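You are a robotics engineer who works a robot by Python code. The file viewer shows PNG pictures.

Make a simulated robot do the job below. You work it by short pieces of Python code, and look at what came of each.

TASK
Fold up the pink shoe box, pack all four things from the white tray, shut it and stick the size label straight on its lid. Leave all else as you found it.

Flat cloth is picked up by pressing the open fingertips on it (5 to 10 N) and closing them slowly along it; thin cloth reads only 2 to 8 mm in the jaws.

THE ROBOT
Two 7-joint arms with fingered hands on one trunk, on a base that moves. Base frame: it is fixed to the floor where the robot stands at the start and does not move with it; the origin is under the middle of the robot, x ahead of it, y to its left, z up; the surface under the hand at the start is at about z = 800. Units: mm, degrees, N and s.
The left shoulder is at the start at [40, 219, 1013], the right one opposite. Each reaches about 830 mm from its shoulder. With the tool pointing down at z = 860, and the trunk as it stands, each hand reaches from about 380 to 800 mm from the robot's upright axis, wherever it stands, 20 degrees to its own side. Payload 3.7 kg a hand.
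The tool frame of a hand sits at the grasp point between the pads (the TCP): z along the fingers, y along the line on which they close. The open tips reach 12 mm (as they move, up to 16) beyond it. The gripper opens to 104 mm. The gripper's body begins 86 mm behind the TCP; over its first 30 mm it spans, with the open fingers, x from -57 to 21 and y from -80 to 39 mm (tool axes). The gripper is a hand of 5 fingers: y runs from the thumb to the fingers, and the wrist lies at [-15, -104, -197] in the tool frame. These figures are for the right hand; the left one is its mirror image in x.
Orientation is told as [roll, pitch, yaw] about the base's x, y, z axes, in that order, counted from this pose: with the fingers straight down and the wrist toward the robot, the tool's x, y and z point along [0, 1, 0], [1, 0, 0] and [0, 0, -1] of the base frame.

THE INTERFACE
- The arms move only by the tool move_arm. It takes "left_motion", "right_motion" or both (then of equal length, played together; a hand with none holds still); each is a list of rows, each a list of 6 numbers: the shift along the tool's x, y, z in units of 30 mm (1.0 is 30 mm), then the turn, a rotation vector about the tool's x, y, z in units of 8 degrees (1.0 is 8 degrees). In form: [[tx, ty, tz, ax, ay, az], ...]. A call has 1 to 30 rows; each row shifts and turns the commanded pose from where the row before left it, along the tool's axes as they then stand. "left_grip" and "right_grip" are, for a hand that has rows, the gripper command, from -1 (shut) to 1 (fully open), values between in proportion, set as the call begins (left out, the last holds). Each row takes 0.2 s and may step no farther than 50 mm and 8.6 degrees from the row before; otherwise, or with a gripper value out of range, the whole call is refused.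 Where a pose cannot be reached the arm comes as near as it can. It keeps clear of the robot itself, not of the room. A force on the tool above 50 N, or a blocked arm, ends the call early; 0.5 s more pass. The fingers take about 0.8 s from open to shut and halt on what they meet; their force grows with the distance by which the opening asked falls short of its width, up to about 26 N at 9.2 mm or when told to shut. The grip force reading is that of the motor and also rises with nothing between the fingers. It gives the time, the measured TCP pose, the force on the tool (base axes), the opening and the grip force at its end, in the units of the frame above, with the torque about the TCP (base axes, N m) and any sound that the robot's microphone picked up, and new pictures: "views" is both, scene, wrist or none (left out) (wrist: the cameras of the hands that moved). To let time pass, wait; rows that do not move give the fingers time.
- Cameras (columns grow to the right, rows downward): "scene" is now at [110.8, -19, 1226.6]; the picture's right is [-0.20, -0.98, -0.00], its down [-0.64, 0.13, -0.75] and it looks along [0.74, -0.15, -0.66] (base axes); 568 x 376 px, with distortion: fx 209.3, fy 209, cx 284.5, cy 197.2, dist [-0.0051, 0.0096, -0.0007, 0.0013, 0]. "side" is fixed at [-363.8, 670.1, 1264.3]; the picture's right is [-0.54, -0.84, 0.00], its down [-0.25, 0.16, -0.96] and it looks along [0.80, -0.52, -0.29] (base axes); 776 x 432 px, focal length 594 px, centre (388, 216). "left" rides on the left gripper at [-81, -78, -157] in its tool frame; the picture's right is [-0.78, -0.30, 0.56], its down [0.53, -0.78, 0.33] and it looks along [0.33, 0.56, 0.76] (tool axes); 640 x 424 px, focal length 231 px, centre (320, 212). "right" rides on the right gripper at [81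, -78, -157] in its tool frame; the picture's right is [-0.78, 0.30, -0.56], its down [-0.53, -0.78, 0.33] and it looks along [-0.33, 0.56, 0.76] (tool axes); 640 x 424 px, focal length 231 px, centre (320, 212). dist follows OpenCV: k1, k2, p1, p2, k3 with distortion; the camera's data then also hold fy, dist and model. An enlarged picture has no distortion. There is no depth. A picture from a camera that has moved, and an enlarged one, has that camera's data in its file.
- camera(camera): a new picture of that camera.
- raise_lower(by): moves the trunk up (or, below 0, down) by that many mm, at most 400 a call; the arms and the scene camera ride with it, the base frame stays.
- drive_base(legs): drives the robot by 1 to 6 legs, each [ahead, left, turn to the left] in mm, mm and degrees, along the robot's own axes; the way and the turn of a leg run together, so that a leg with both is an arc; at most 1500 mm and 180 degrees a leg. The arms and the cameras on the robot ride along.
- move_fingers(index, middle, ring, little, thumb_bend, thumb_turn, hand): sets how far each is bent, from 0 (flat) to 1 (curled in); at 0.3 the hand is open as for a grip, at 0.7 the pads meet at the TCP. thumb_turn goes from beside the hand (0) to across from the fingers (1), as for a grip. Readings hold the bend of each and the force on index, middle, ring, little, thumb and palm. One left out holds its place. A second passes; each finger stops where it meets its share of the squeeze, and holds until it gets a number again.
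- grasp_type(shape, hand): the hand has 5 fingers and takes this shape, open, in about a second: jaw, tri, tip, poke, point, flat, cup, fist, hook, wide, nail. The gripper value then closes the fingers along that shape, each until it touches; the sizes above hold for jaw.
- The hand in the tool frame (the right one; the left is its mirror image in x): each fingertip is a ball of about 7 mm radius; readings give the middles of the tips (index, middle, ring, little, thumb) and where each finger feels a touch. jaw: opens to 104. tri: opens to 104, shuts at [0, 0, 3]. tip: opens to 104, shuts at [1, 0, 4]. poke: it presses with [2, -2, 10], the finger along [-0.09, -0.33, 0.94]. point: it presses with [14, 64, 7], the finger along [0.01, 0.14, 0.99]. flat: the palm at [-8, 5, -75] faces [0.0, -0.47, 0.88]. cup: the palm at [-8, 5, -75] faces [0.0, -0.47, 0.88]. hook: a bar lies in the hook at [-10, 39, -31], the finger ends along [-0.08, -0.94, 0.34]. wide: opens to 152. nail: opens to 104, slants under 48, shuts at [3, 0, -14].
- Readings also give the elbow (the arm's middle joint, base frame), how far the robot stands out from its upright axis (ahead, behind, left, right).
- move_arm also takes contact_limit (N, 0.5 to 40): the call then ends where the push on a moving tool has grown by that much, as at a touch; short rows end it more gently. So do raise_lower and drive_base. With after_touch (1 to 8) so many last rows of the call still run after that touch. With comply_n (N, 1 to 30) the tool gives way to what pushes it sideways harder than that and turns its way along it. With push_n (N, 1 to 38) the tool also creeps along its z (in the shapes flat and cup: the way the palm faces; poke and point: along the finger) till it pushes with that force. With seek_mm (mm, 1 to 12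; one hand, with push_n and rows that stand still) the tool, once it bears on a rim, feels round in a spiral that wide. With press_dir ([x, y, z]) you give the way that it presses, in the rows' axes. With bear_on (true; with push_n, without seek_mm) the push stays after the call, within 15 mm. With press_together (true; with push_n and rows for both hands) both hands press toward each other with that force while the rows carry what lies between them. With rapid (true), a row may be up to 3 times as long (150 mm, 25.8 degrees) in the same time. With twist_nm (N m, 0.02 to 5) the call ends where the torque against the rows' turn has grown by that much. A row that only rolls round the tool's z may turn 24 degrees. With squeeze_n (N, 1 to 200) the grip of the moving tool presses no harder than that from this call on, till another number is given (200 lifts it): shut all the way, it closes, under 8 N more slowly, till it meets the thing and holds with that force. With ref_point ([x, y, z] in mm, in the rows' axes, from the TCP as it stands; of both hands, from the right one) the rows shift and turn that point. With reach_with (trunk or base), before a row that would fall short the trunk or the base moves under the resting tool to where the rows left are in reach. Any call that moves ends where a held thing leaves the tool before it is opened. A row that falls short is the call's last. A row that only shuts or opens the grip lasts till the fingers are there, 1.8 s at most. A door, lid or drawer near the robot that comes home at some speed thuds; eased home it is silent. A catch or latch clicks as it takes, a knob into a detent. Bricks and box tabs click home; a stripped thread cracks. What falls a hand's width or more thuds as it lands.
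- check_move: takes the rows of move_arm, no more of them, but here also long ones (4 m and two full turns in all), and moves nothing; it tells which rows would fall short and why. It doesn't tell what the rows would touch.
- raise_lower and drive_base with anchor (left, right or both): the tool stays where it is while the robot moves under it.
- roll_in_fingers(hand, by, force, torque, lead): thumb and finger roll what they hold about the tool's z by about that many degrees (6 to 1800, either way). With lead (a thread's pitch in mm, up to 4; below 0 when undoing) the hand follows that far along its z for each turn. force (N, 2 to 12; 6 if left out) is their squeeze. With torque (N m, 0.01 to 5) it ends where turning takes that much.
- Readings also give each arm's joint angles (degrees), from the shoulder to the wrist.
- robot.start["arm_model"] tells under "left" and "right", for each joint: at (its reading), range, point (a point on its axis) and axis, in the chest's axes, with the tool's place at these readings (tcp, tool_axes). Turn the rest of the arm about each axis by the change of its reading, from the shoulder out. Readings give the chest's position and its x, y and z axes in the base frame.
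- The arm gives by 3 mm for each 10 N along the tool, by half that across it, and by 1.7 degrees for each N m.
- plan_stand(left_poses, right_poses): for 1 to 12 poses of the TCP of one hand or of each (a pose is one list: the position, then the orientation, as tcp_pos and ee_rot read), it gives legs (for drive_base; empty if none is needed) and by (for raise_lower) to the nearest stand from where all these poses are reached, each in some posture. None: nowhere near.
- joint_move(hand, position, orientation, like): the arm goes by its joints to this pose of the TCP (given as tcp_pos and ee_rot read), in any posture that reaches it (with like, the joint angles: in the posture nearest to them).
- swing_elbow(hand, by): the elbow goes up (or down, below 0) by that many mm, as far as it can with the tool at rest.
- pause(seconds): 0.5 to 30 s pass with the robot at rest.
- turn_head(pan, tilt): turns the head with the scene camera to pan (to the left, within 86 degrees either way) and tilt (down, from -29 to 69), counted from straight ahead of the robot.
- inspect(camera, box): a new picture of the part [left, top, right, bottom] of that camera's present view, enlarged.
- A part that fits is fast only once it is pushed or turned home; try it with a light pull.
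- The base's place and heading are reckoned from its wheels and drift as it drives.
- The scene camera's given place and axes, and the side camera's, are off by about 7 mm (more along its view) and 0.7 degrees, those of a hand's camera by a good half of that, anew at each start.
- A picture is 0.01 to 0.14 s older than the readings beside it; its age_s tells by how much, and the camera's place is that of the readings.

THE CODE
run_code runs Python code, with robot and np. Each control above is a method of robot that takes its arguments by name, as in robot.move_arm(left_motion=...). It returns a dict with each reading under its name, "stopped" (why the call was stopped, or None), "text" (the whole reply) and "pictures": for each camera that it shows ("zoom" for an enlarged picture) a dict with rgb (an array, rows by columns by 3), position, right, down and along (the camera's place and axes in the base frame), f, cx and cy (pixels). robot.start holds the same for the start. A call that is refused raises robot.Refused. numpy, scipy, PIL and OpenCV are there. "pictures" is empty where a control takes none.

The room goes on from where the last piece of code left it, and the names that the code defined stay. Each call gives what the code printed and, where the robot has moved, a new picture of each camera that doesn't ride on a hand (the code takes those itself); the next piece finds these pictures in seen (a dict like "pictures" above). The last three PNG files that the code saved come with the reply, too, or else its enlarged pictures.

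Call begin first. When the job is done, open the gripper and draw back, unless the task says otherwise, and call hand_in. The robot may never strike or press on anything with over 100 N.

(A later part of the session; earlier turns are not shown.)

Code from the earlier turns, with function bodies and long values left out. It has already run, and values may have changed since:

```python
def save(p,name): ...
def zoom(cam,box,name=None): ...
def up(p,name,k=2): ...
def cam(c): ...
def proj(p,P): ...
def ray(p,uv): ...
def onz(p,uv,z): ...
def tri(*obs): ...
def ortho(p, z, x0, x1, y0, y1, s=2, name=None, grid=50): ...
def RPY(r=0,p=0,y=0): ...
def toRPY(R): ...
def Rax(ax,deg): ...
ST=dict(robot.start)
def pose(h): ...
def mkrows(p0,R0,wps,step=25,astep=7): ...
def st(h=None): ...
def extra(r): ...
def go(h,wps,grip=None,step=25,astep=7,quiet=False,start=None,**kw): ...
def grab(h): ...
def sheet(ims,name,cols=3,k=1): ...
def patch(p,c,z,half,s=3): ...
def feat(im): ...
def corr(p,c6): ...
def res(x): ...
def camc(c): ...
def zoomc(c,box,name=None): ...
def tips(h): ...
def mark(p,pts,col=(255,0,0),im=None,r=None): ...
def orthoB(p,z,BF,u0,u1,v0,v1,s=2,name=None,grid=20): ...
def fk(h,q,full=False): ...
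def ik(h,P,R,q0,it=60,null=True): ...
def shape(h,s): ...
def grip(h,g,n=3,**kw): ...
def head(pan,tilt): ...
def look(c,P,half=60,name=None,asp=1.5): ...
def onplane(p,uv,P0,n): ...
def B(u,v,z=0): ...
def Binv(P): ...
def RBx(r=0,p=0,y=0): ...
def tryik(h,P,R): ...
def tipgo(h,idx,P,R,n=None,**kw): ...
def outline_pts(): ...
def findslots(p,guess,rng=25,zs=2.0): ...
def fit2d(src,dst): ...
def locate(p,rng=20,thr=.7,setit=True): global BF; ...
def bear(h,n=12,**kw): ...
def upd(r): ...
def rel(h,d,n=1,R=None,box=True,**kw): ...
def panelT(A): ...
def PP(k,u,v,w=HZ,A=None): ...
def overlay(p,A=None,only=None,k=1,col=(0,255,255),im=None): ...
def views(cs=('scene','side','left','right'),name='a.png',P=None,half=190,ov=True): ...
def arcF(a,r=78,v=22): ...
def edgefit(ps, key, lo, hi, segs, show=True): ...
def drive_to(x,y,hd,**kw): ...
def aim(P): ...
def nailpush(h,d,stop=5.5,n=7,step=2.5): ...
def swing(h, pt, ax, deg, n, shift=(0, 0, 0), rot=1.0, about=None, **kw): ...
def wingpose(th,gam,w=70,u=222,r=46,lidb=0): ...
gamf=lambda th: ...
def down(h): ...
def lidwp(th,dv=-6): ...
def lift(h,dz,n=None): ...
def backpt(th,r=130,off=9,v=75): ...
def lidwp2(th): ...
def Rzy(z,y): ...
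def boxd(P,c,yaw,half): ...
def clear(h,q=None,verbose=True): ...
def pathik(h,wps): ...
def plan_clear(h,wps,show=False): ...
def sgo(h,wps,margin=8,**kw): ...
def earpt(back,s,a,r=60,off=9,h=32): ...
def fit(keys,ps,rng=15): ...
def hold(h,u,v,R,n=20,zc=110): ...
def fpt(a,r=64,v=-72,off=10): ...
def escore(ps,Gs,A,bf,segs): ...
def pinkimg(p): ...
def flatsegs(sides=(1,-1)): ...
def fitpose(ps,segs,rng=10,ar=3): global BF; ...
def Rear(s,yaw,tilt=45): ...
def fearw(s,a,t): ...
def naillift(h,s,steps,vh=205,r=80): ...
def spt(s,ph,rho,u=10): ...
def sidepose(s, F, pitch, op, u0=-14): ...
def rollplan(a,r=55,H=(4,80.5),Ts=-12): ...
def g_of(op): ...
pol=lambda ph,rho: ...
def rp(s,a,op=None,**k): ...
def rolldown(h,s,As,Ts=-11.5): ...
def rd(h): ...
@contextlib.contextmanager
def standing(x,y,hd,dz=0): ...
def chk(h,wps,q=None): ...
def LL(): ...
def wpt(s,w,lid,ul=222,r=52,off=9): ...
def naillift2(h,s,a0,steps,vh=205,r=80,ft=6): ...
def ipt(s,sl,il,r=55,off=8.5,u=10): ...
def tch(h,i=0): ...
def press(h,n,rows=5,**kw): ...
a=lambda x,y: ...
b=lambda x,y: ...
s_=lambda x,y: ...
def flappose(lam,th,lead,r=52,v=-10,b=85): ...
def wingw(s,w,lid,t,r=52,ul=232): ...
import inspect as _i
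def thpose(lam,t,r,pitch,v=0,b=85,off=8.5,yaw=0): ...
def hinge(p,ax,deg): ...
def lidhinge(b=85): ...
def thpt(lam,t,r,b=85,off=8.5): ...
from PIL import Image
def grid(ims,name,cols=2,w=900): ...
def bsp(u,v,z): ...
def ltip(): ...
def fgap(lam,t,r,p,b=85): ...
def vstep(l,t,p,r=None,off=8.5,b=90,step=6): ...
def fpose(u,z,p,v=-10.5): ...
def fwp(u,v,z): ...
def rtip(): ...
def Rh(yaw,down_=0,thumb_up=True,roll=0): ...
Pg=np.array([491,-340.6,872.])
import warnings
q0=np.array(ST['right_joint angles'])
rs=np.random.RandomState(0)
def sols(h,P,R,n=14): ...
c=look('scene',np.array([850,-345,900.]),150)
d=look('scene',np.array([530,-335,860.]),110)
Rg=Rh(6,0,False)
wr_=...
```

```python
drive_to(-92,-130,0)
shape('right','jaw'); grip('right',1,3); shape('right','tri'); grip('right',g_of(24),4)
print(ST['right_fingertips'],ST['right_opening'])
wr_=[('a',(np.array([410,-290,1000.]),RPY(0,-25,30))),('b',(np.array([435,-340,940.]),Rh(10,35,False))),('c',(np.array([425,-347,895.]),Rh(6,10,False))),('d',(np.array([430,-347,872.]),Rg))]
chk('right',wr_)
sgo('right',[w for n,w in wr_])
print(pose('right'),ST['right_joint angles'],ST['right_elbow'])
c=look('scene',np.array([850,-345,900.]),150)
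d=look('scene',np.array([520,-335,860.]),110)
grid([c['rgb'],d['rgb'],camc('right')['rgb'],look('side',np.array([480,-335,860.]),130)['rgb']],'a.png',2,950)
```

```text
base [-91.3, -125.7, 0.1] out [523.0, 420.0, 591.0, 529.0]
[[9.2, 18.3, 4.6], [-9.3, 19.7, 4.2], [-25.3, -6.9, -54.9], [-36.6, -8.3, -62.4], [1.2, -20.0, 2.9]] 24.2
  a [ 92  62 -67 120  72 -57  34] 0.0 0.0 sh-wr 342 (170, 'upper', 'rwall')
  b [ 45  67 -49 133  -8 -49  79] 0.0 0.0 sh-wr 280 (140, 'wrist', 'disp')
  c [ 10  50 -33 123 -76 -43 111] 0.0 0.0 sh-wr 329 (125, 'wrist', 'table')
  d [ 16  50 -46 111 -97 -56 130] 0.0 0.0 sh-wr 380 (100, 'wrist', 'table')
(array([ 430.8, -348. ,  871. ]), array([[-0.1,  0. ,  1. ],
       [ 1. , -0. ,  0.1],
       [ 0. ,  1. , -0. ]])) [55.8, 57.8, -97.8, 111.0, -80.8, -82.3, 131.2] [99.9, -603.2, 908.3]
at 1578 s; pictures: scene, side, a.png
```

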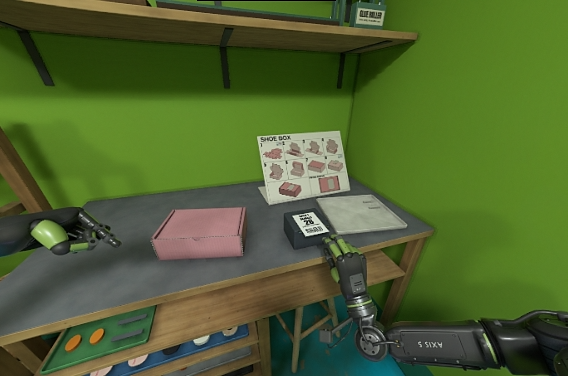

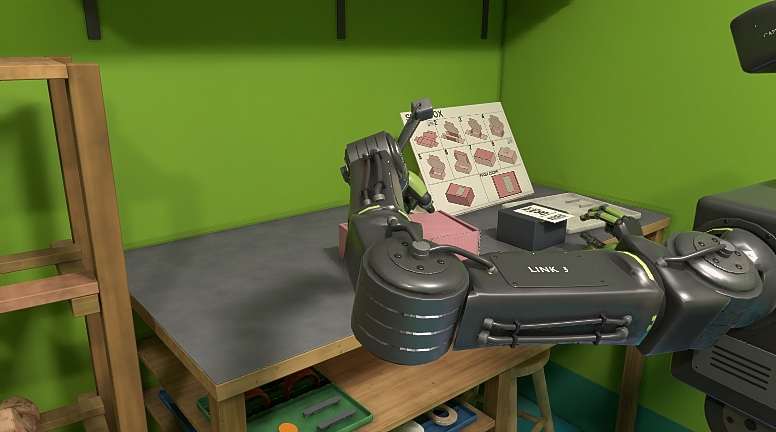

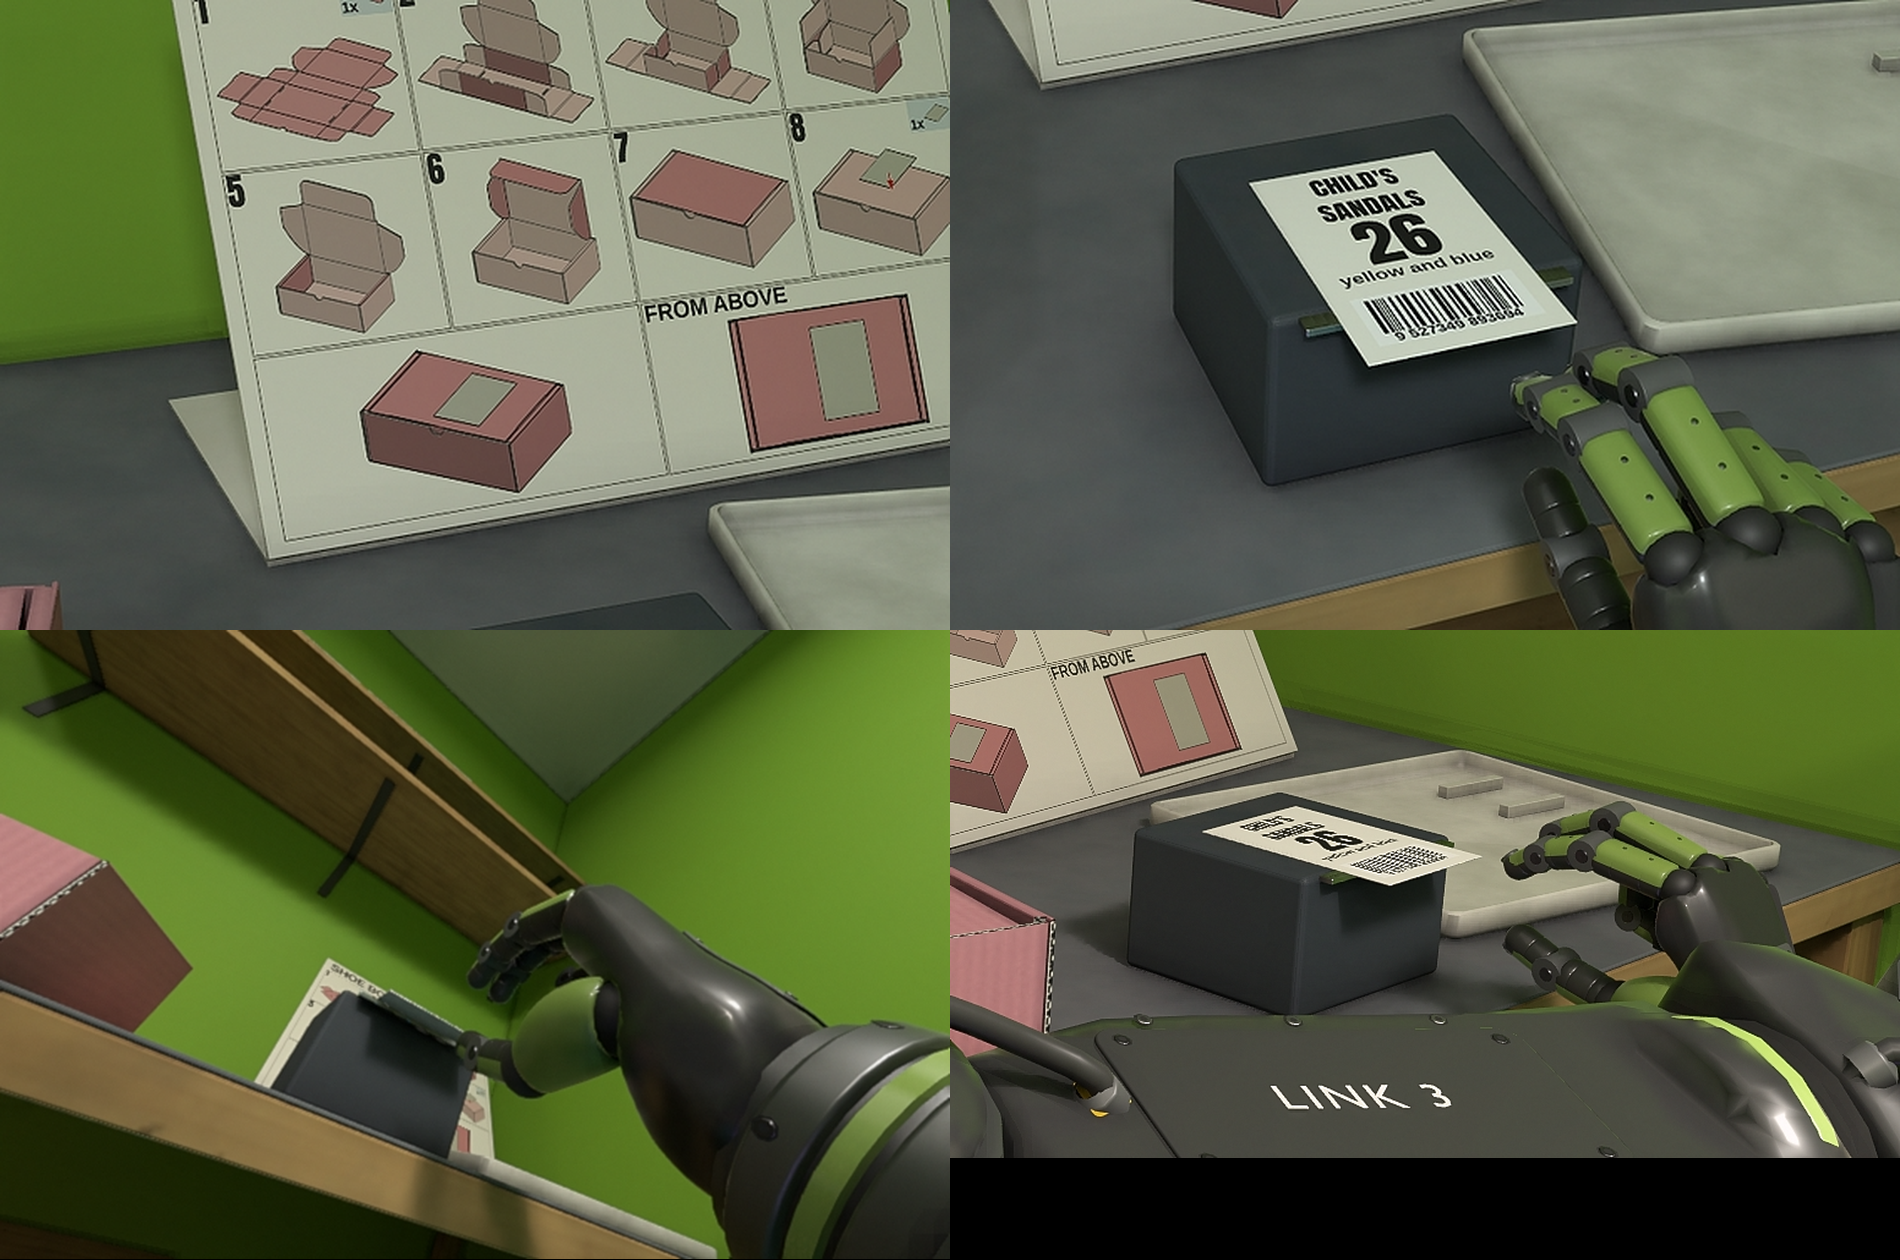

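```python
c=look('scene',np.array([850,-345,900.]),150)
print(c['rgb'].shape)
sc=camc('scene')
z=robot.inspect(camera='scene',box=[314,173,347,195])['pictures']['zoom']
print(z['rgb'].shape)
z2=robot.inspect(camera='side',box=[484,166,530,202])['pictures']['zoom']
print(z2['rgb'].shape)
Image.fromarray(z['rgb']).save('b.png'); Image.fromarray(z2['rgb']).save('c.png')
```

```text
(377, 568, 3)
(377, 568, 3)
(432, 776, 3)
at 1578 s; pictures: b.png, c.png
```

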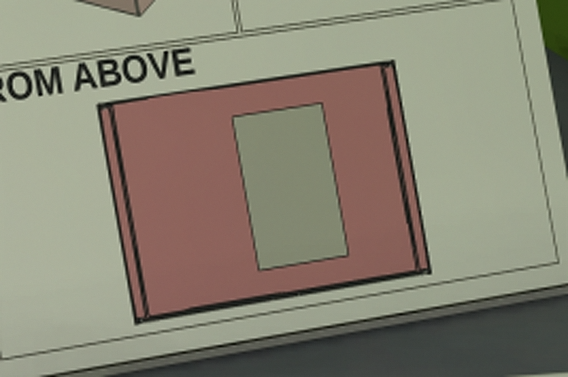

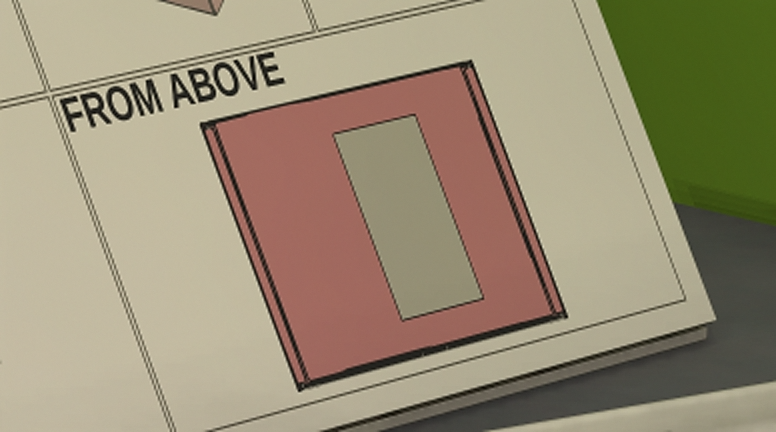

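```python
import cv2
dst=np.float32([[81.5,124.5],[81.5,-124.5],[-81.5,-124.5],[-81.5,124.5]])
for box,lab in [([(98,103),(395,60.5),(430.5,273),(135.5,323.5)],[(232.5,116),(322,103),(348,256),(258.5,270)]),
                ([(201.5,124),(472,60.5),(567,317),(299,390)],[(333,133.5),(415,114),(483.5,298.5),(402.5,320.5)])]:
    H=cv2.getPerspectiveTransform(np.float32(box),dst)
    q=cv2.perspectiveTransform(np.float32([lab]),H)[0]
    print(np.round(q,1).tolist(),q.mean(0))
# label corners on the dispenser, from three views
pa=look('scene',np.array([530,-335,870.]),85); pb=look('side',np.array([520,-335,870.]),85); pc=look('right',np.array([490,-340,870.]),70)
for n,p in (('a.png',pa),('b.png',pb),('c.png',pc)):
    im=Image.fromarray(p['rgb']); print(im.size); im.resize((im.width*2,im.height*2),Image.LANCZOS).save(n)
```

```text
[[57.900001525878906, 18.5], [57.79999923706055, -57.099998474121094], [-58.5, -57.29999923706055], [-57.79999923706055, 18.5]] [ -0.1 -19.4]
[[58.29999923706055, 18.200000762939453], [58.20000076293945, -57.79999923706055], [-58.0, -58.099998474121094], [-58.20000076293945, 17.700000762939453]] [  0.1 -20. ]
(568, 377)
(776, 432)
(640, 424)
at 1578 s; pictures: a.png, b.png, c.png
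```

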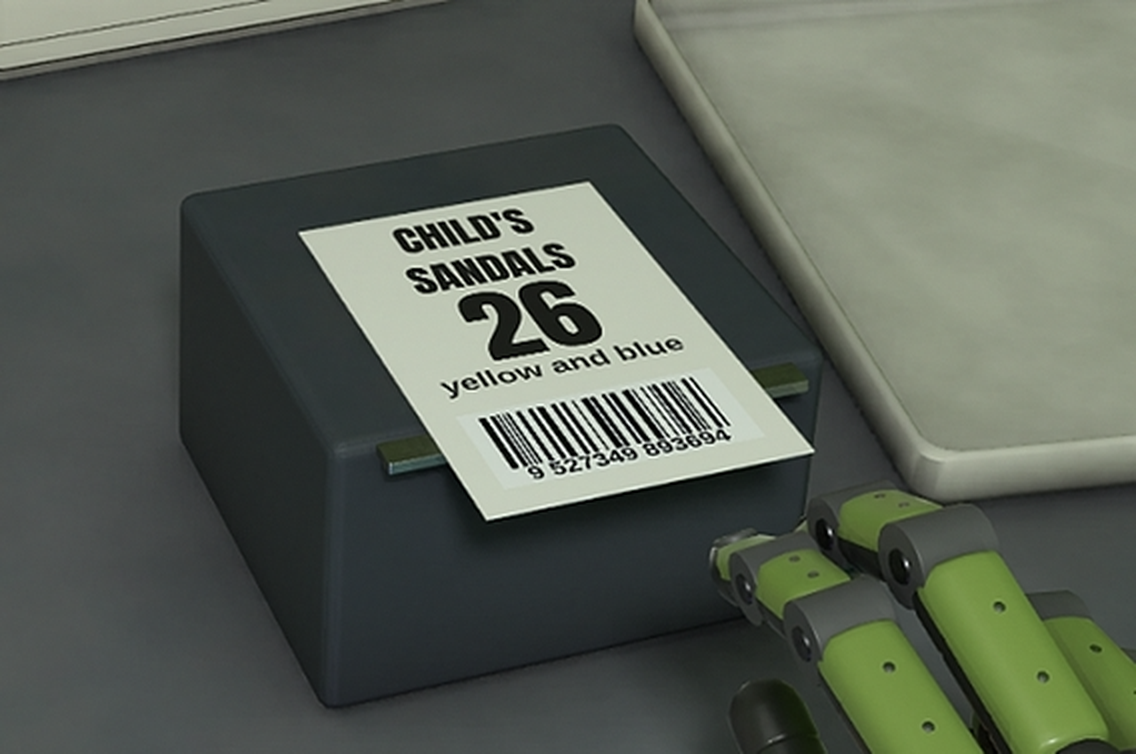

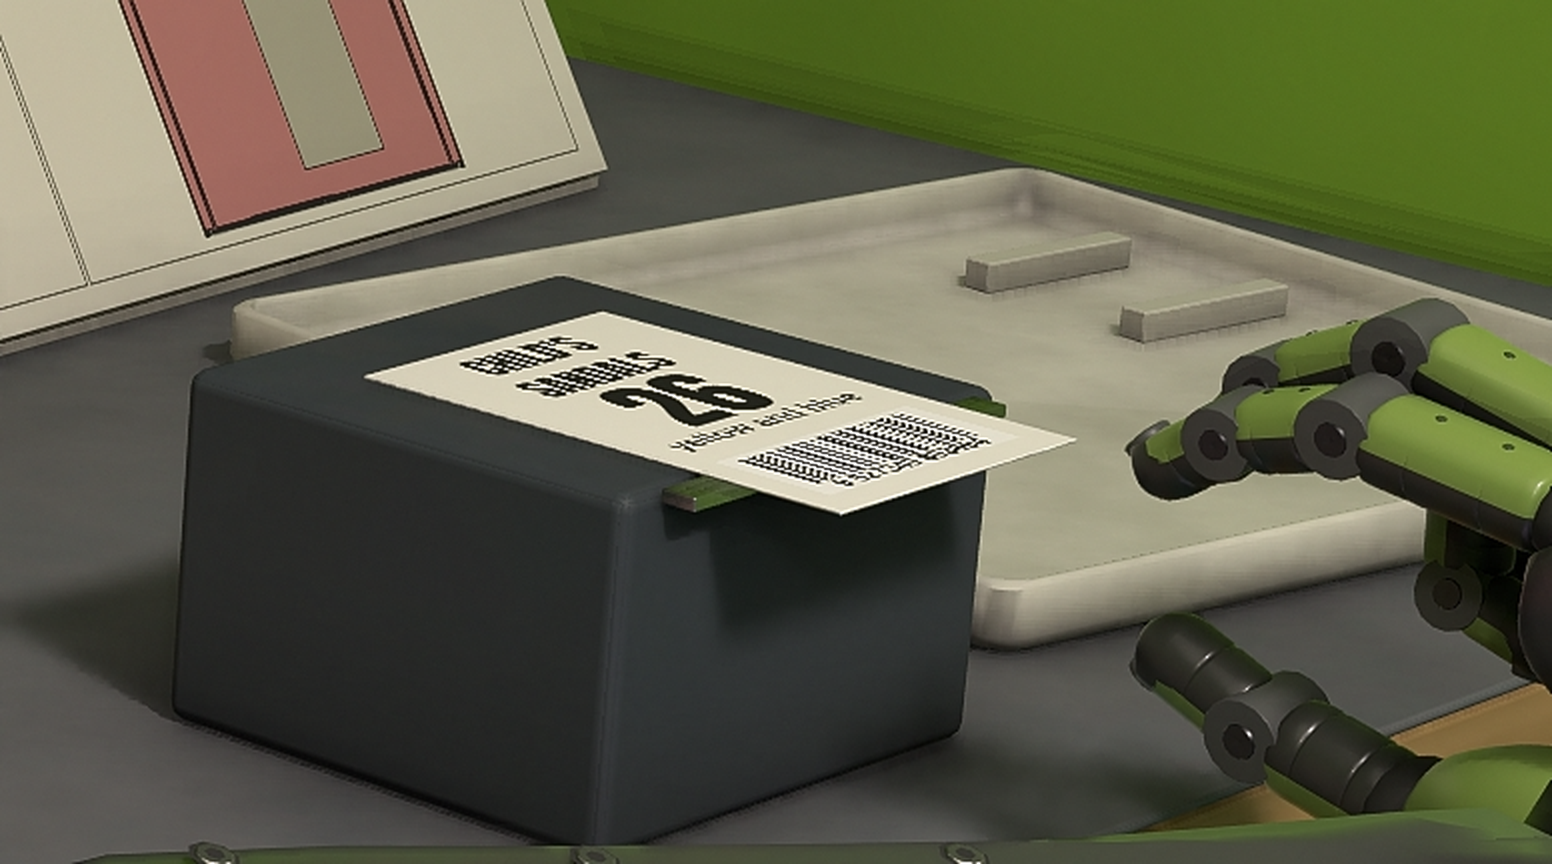

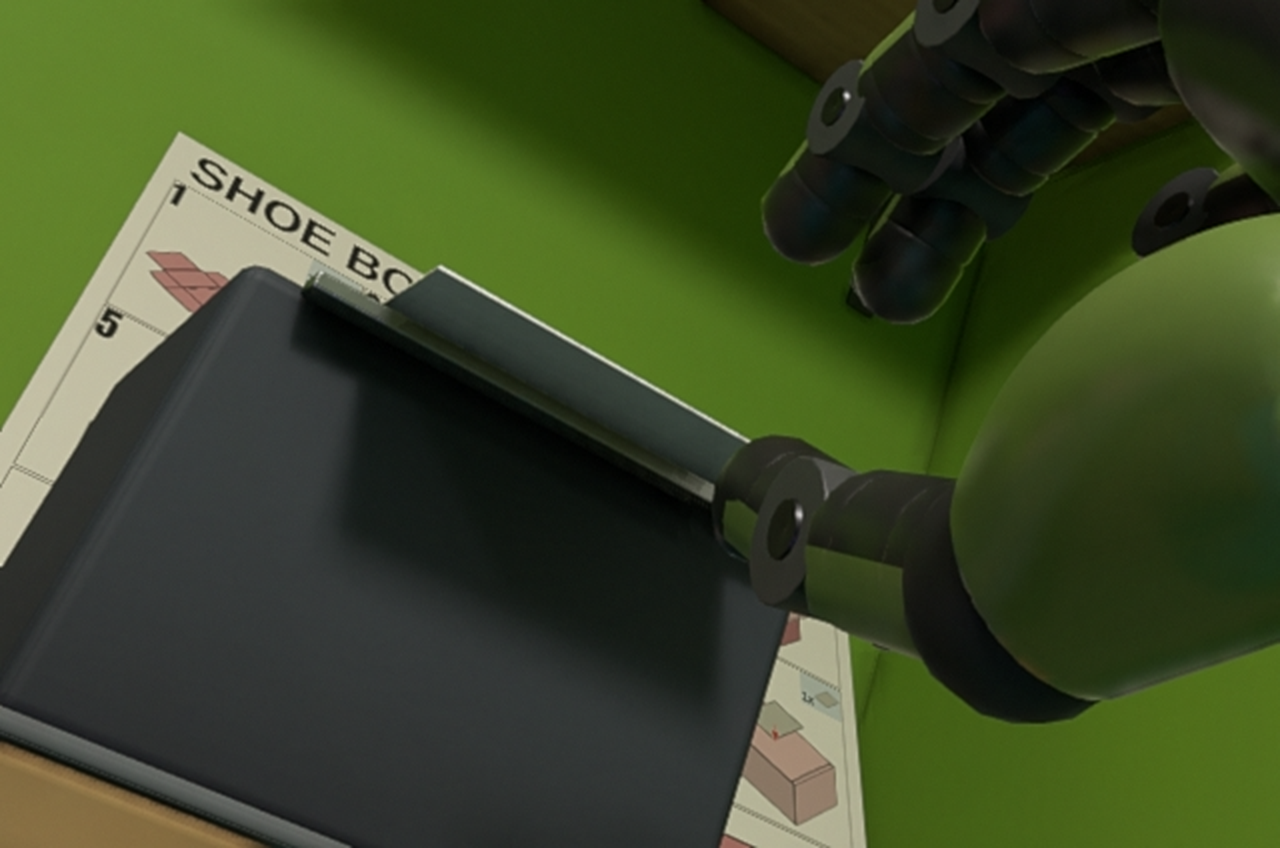

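```python
hp=lambda x,y:((x+0.5)/2-0.5,(y+0.5)/2-0.5)
print('NL',tri((pa,hp(486,520)),(pc,hp(440,267))))
print('NL side',tri((pa,hp(486,520)),(pb,hp(842,514))), tri((pb,hp(842,514)),(pc,hp(440,267))))
print('plate',tri((pa,hp(389,463)),(pc,hp(317,273))))
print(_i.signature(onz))
for n,uv in [('NL',(486,520)),('NR',(815,453)),('FL',(299,232)),('FR',(588,182))]:
    print(n,onz(pa,hp(*uv),872))
P,R=pose('right')
for k in (0,1,4):
    w=P+R@np.array(ST['right_fingertips'][k]); print(k,w,[np.array(proj(p,w))*2 for p in (pa,pb,pc)])
```

```text
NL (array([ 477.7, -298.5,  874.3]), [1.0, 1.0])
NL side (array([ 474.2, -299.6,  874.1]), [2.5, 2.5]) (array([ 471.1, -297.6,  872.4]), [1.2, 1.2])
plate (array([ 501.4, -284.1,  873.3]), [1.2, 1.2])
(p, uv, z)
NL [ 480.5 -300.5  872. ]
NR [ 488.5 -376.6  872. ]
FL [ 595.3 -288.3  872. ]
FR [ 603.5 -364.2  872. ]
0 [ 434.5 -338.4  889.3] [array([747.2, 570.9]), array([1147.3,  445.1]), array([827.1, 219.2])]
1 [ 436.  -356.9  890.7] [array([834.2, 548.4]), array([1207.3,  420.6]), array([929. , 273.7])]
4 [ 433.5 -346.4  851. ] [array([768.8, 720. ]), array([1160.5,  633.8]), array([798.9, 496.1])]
at 1578 s; pictures: none, as the robot has not moved
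```

```python
Rg=Rh(6.05,0,False); ez=Rg[:,2]; E0=np.array([482,-337,874.])
go('right',[(E0-25*ez,Rg)],quiet=True,step=12)
go('right',[(E0+8.5*ez,Rg)],quiet=True,step=6); go('right',[(E0+8.5*ez,Rg)],quiet=True,step=6)
print(pose('right')[0],ST['right_force'],ST['right_finger forces'])
pa=look('scene',np.array([510,-335,870.]),75); pb=look('side',np.array([500,-335,870.]),70); pc=look('right',np.array([490,-336,874.]),55)
grid([pa['rgb'],pb['rgb'],pc['rgb'],look('left',np.array([500,-335,870.]),80)['rgb']],'a.png',2,950)
```

```text
[ 490.  -336.9  873.6] [0.0, -0.2, -0.3] [0.0, 0.0, 0.0, 0.0, 0.0, 0.0]
at 1581 s; pictures: scene, side, a.png
```

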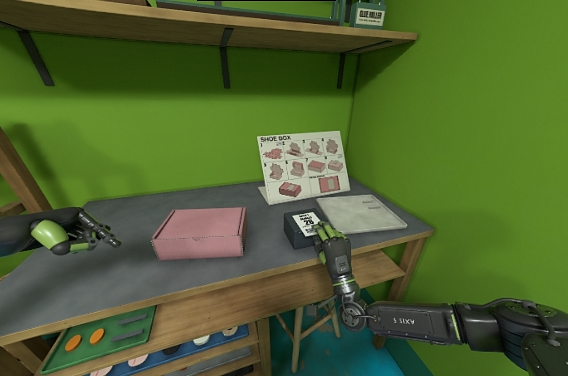

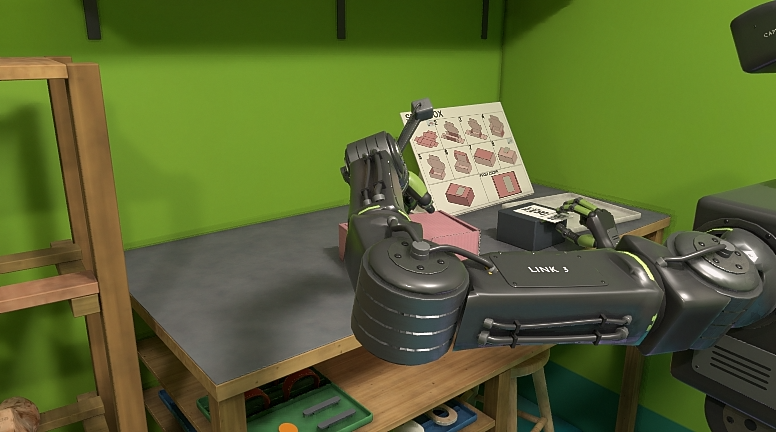

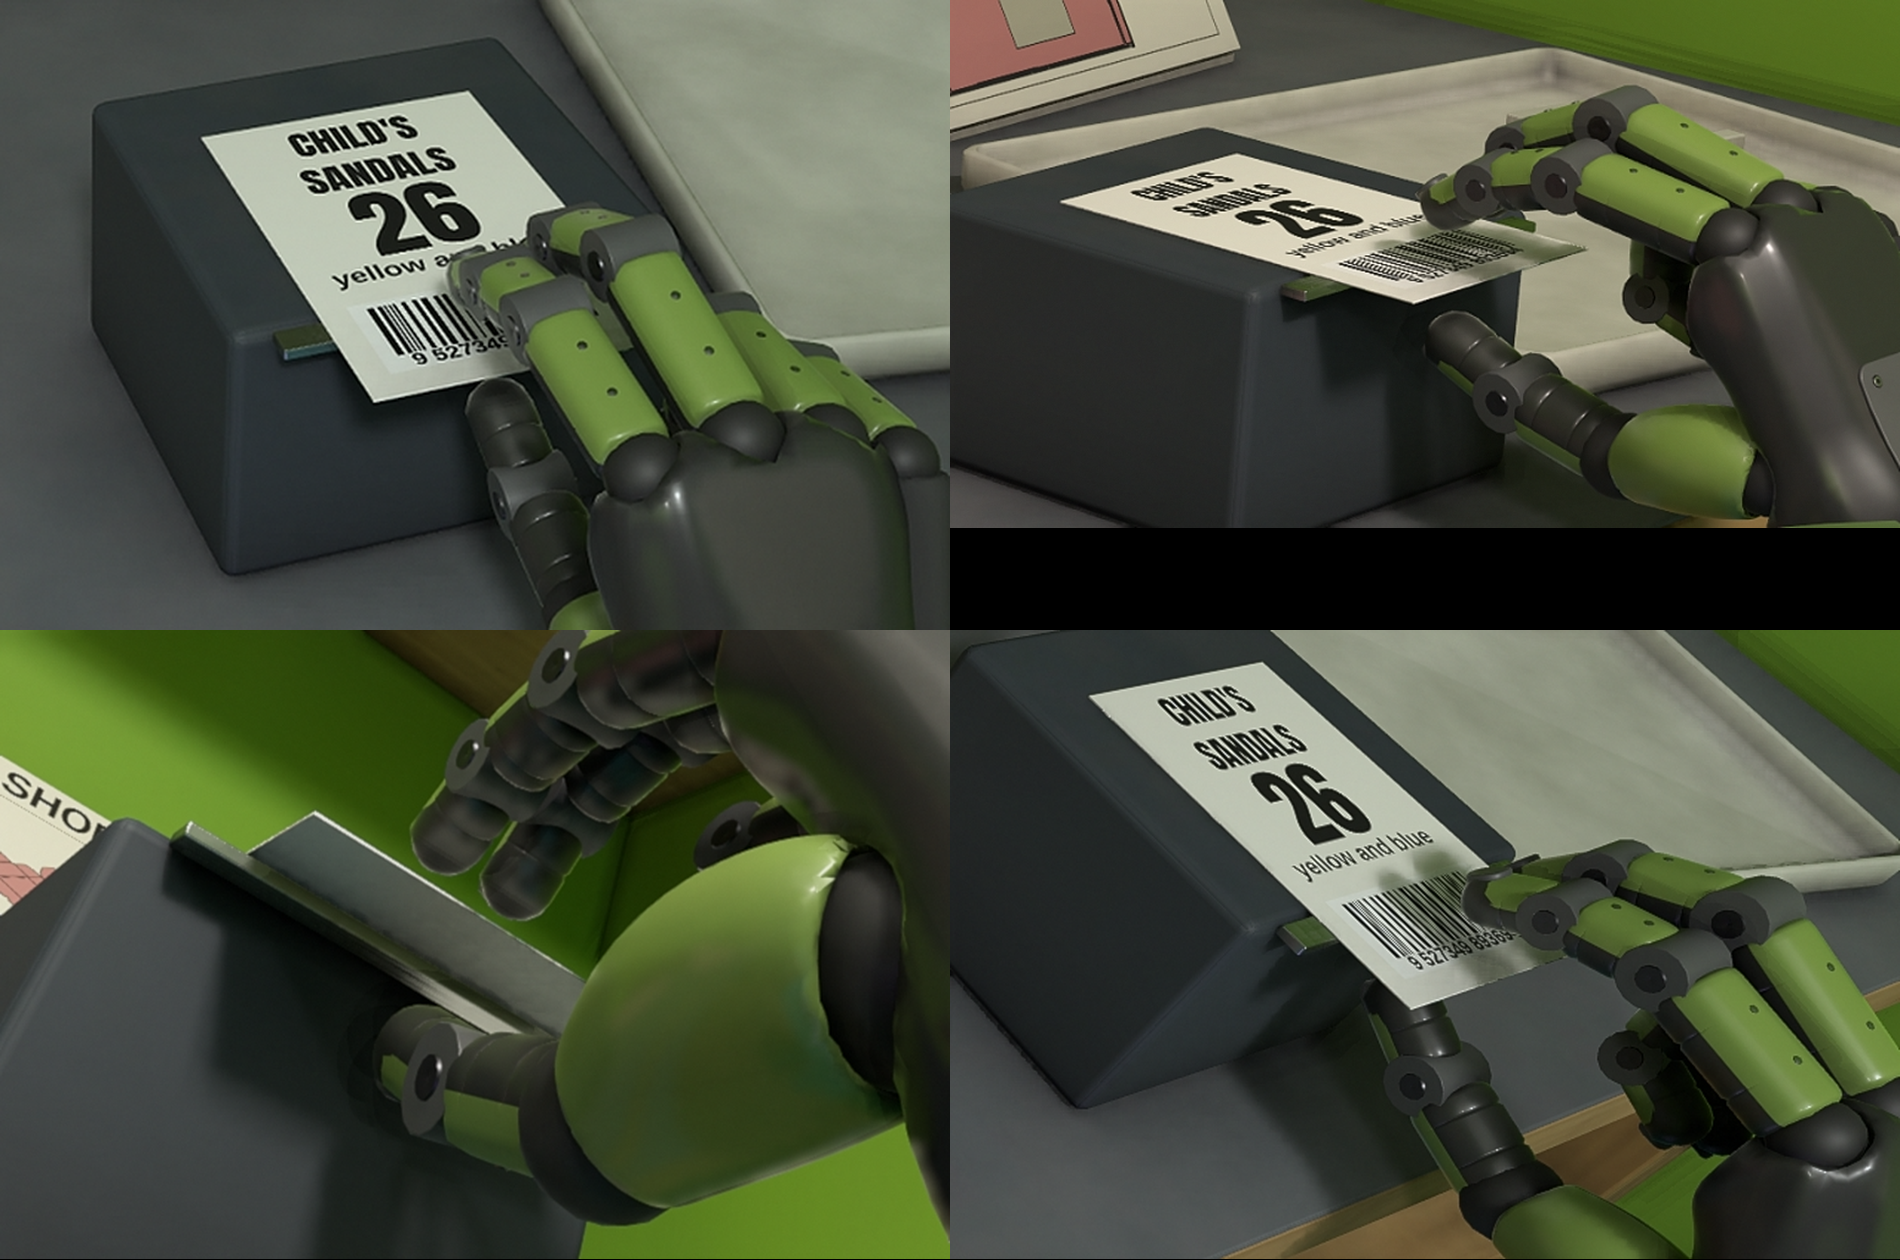

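```python
pl=look('left',np.array([500,-335,870.]),80)
def sx(p,x,y,W=950):
    k=p['rgb'].shape[1]/W; return ((x+0.5)*k-0.5,(y+0.5)*k-0.5)
print(tri((pa,sx(pa,373,403)),(pc,sx(pc,315,811-630))), tri((pl,sx(pl,1412-950,1009-630)),(pc,sx(pc,315,811-630))))
grip('right',-1,10,squeeze_n=7)
print(ST['right_opening'],ST['right_finger forces'],ST['right_force'],ST['right_fingertips'],ST['right_gripper_force'])
def labviews(C,name='a.png',h=75):
    ps=[look('scene',C,h),look('side',C,h),look('right',C,h),look('left',C,h)]
    grid([p['rgb'] for p in ps],name,2,950); return ps
ps=labviews(np.array([520,-335,872.]))
```

```text
(array([ 477.2, -298.1,  874.9]), [0.9, 0.9]) (array([ 477.6, -297.8,  875.8]), [1.0, 1.0])
0.0 [1.8, 5.2, 0.0, 0.0, 5.0, 0.0] [0.4, 0.5, 1.7] [[7.9, 6.6, 2.3], [-9.0, 6.3, 3.0], [-25.5, -5.2, -65.0], [-36.6, -5.5, -70.0], [0.8, -5.7, 2.2]] 7.0
at 1584 s; pictures: scene, side, a.png
```

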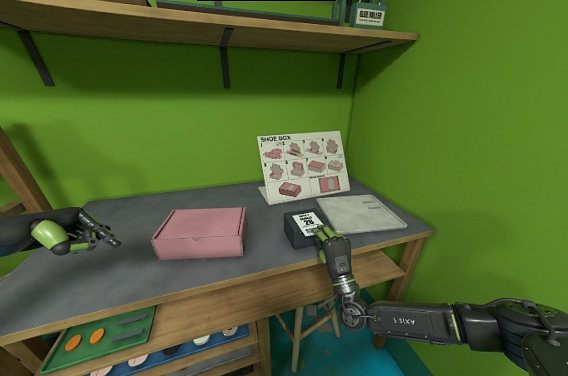

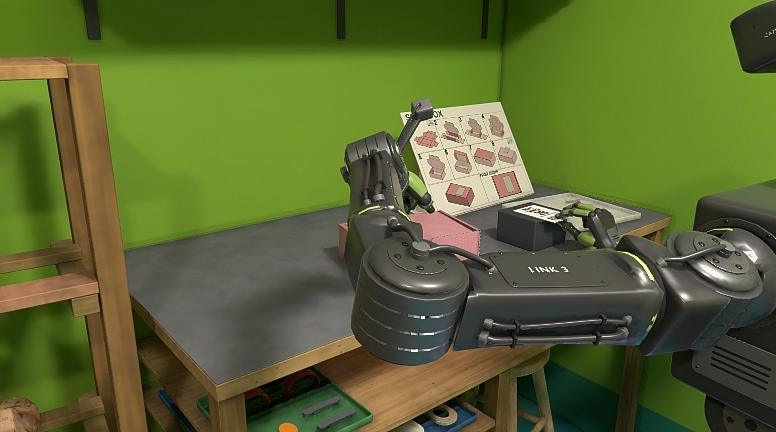

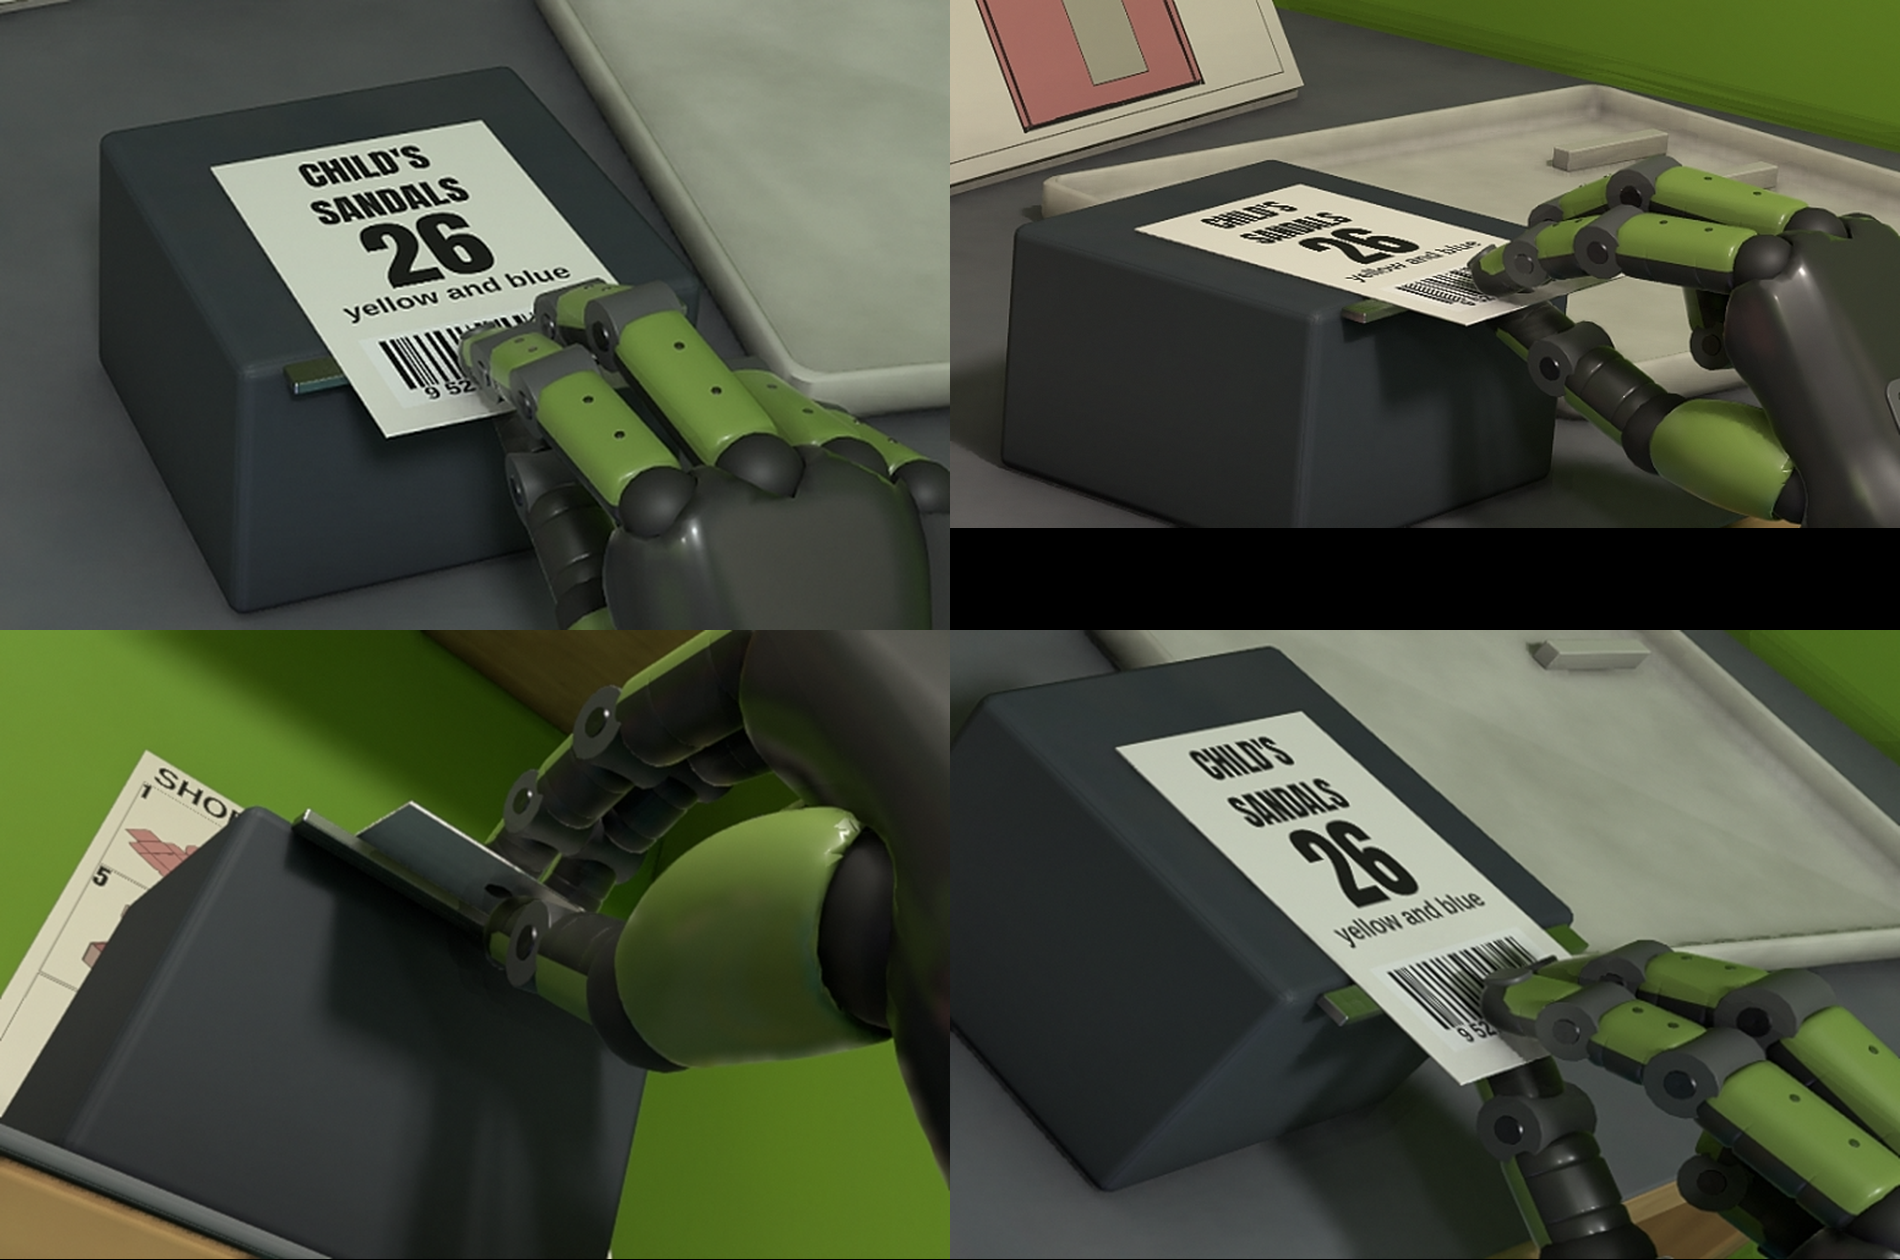

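```python
Pq=pose('right')[0].copy(); print(Pq)
for dz in (3,6,10):
    go('right',[(Pq+np.array([0,0,dz])-0.1*dz*ez,Rg)],quiet=True,step=2)
    print(dz,pose('right')[0],ST['right_opening'],ST['right_finger forces'],ST['right_force'],ST['right_torque'],ST.get('stopped'))
ps=labviews(np.array([520,-335,876.]))
```

```text
[ 489.7 -336.8  874.1]
3 [ 489.6 -337.4  878.4] 0.0 [2.6, 3.4, 0.0, 0.0, 5.8, 0.0] [0.7, -0.7, 0.3] [0.01, 0.02, 0.05] None
6 [ 488.1 -335.9  878.8] 0.0 [2.6, 3.5, 0.0, 0.1, 5.9, 0.0] [-0.4, 0.1, 0.0] [-0.03, -0.03, 0.02] None
10 [ 489.9 -335.9  883.9] 0.0 [2.4, 3.1, 0.0, 0.1, 5.6, 0.0] [-0.2, 0.6, 0.2] [-0.03, 0.01, -0.03] None
at 1587 s; pictures: scene, side, a.png
```

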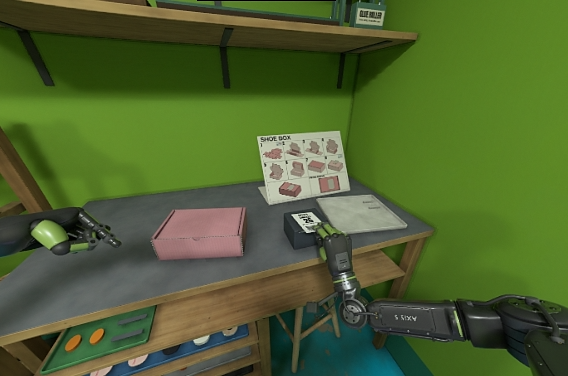

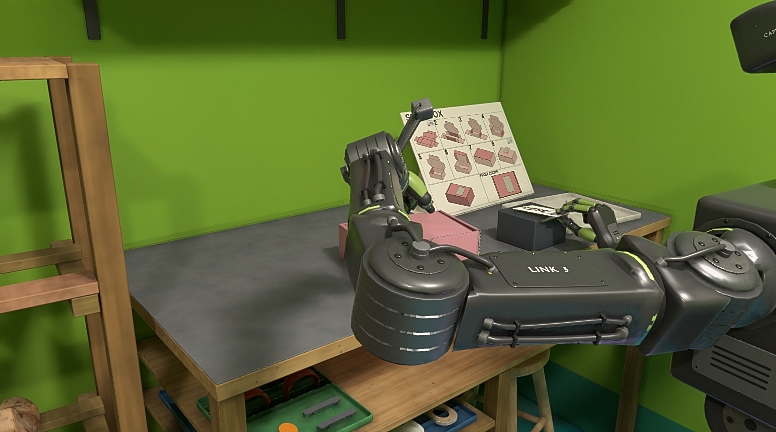

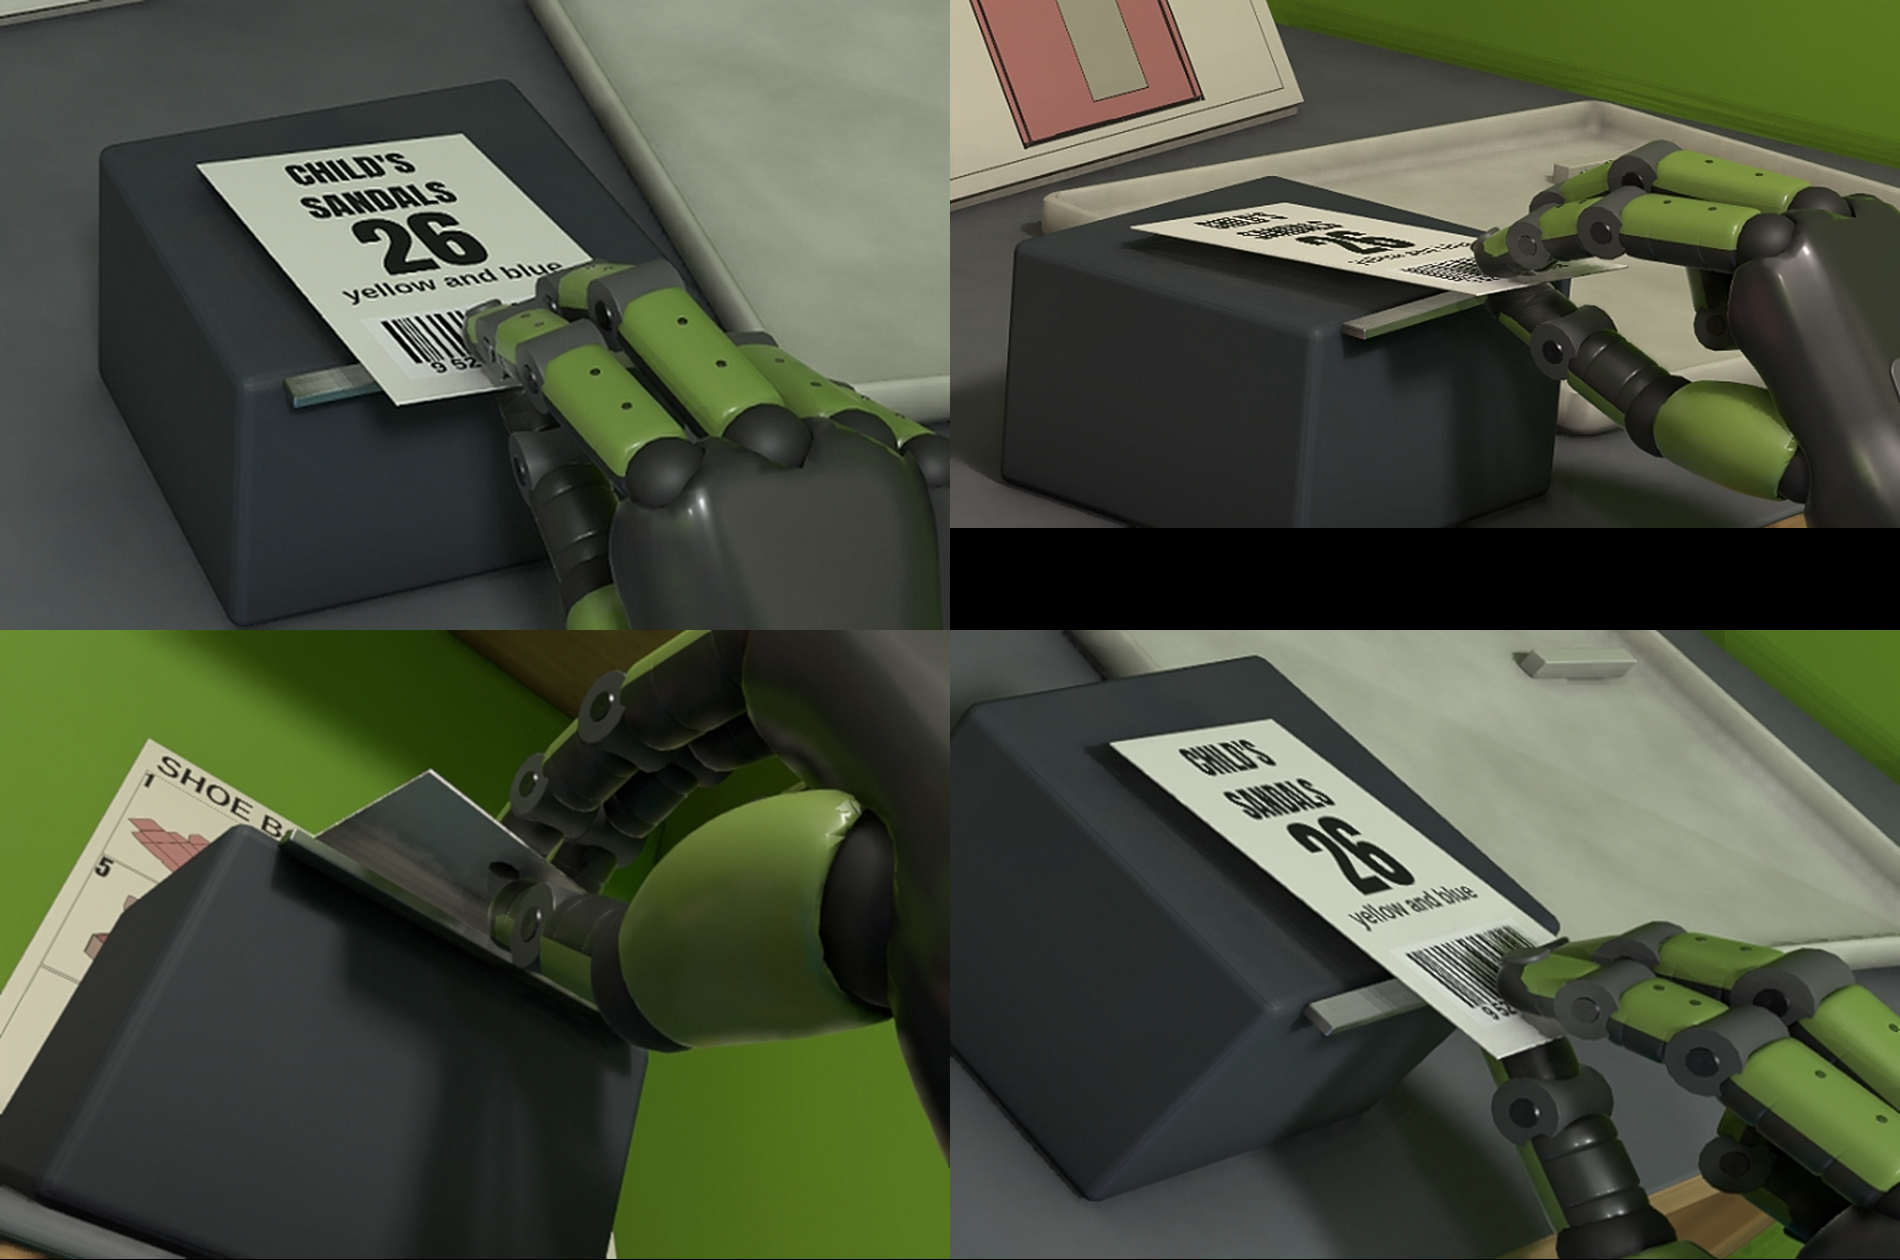

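```python
for dz in (20,32,45):
    go('right',[(Pq+np.array([0,0,dz])-0.1*dz*ez,Rg)],quiet=True,step=3)
    print(dz,pose('right')[0],ST['right_opening'],ST['right_finger forces'],ST['right_force'],ST.get('stopped'))
print(ST['right_fingertips'])
ps=labviews(np.array([520,-335,900.]),h=85)
```

```text
20 [ 487.1 -337.8  895.2] 0.0 [2.7, 3.2, 0.0, 0.0, 5.9, 0.0] [-0.4, 0.0, -0.5] None
32 [ 487.8 -337.   905.2] 0.0 [2.5, 3.5, 0.0, 0.1, 6.1, 0.1] [0.4, 0.2, -0.6] None
45 [ 483.7 -337.3  919.5] 0.0 [2.5, 3.1, 0.0, 0.2, 5.6, 0.0] [-0.3, 0.2, 0.0] None
[[7.9, 6.6, 2.3], [-7.2, 4.9, 4.2], [-25.6, -4.0, -64.5], [-37.5, -5.6, -71.3], [-0.3, -5.8, 3.2]]
at 1591 s; pictures: scene, side, a.png
```

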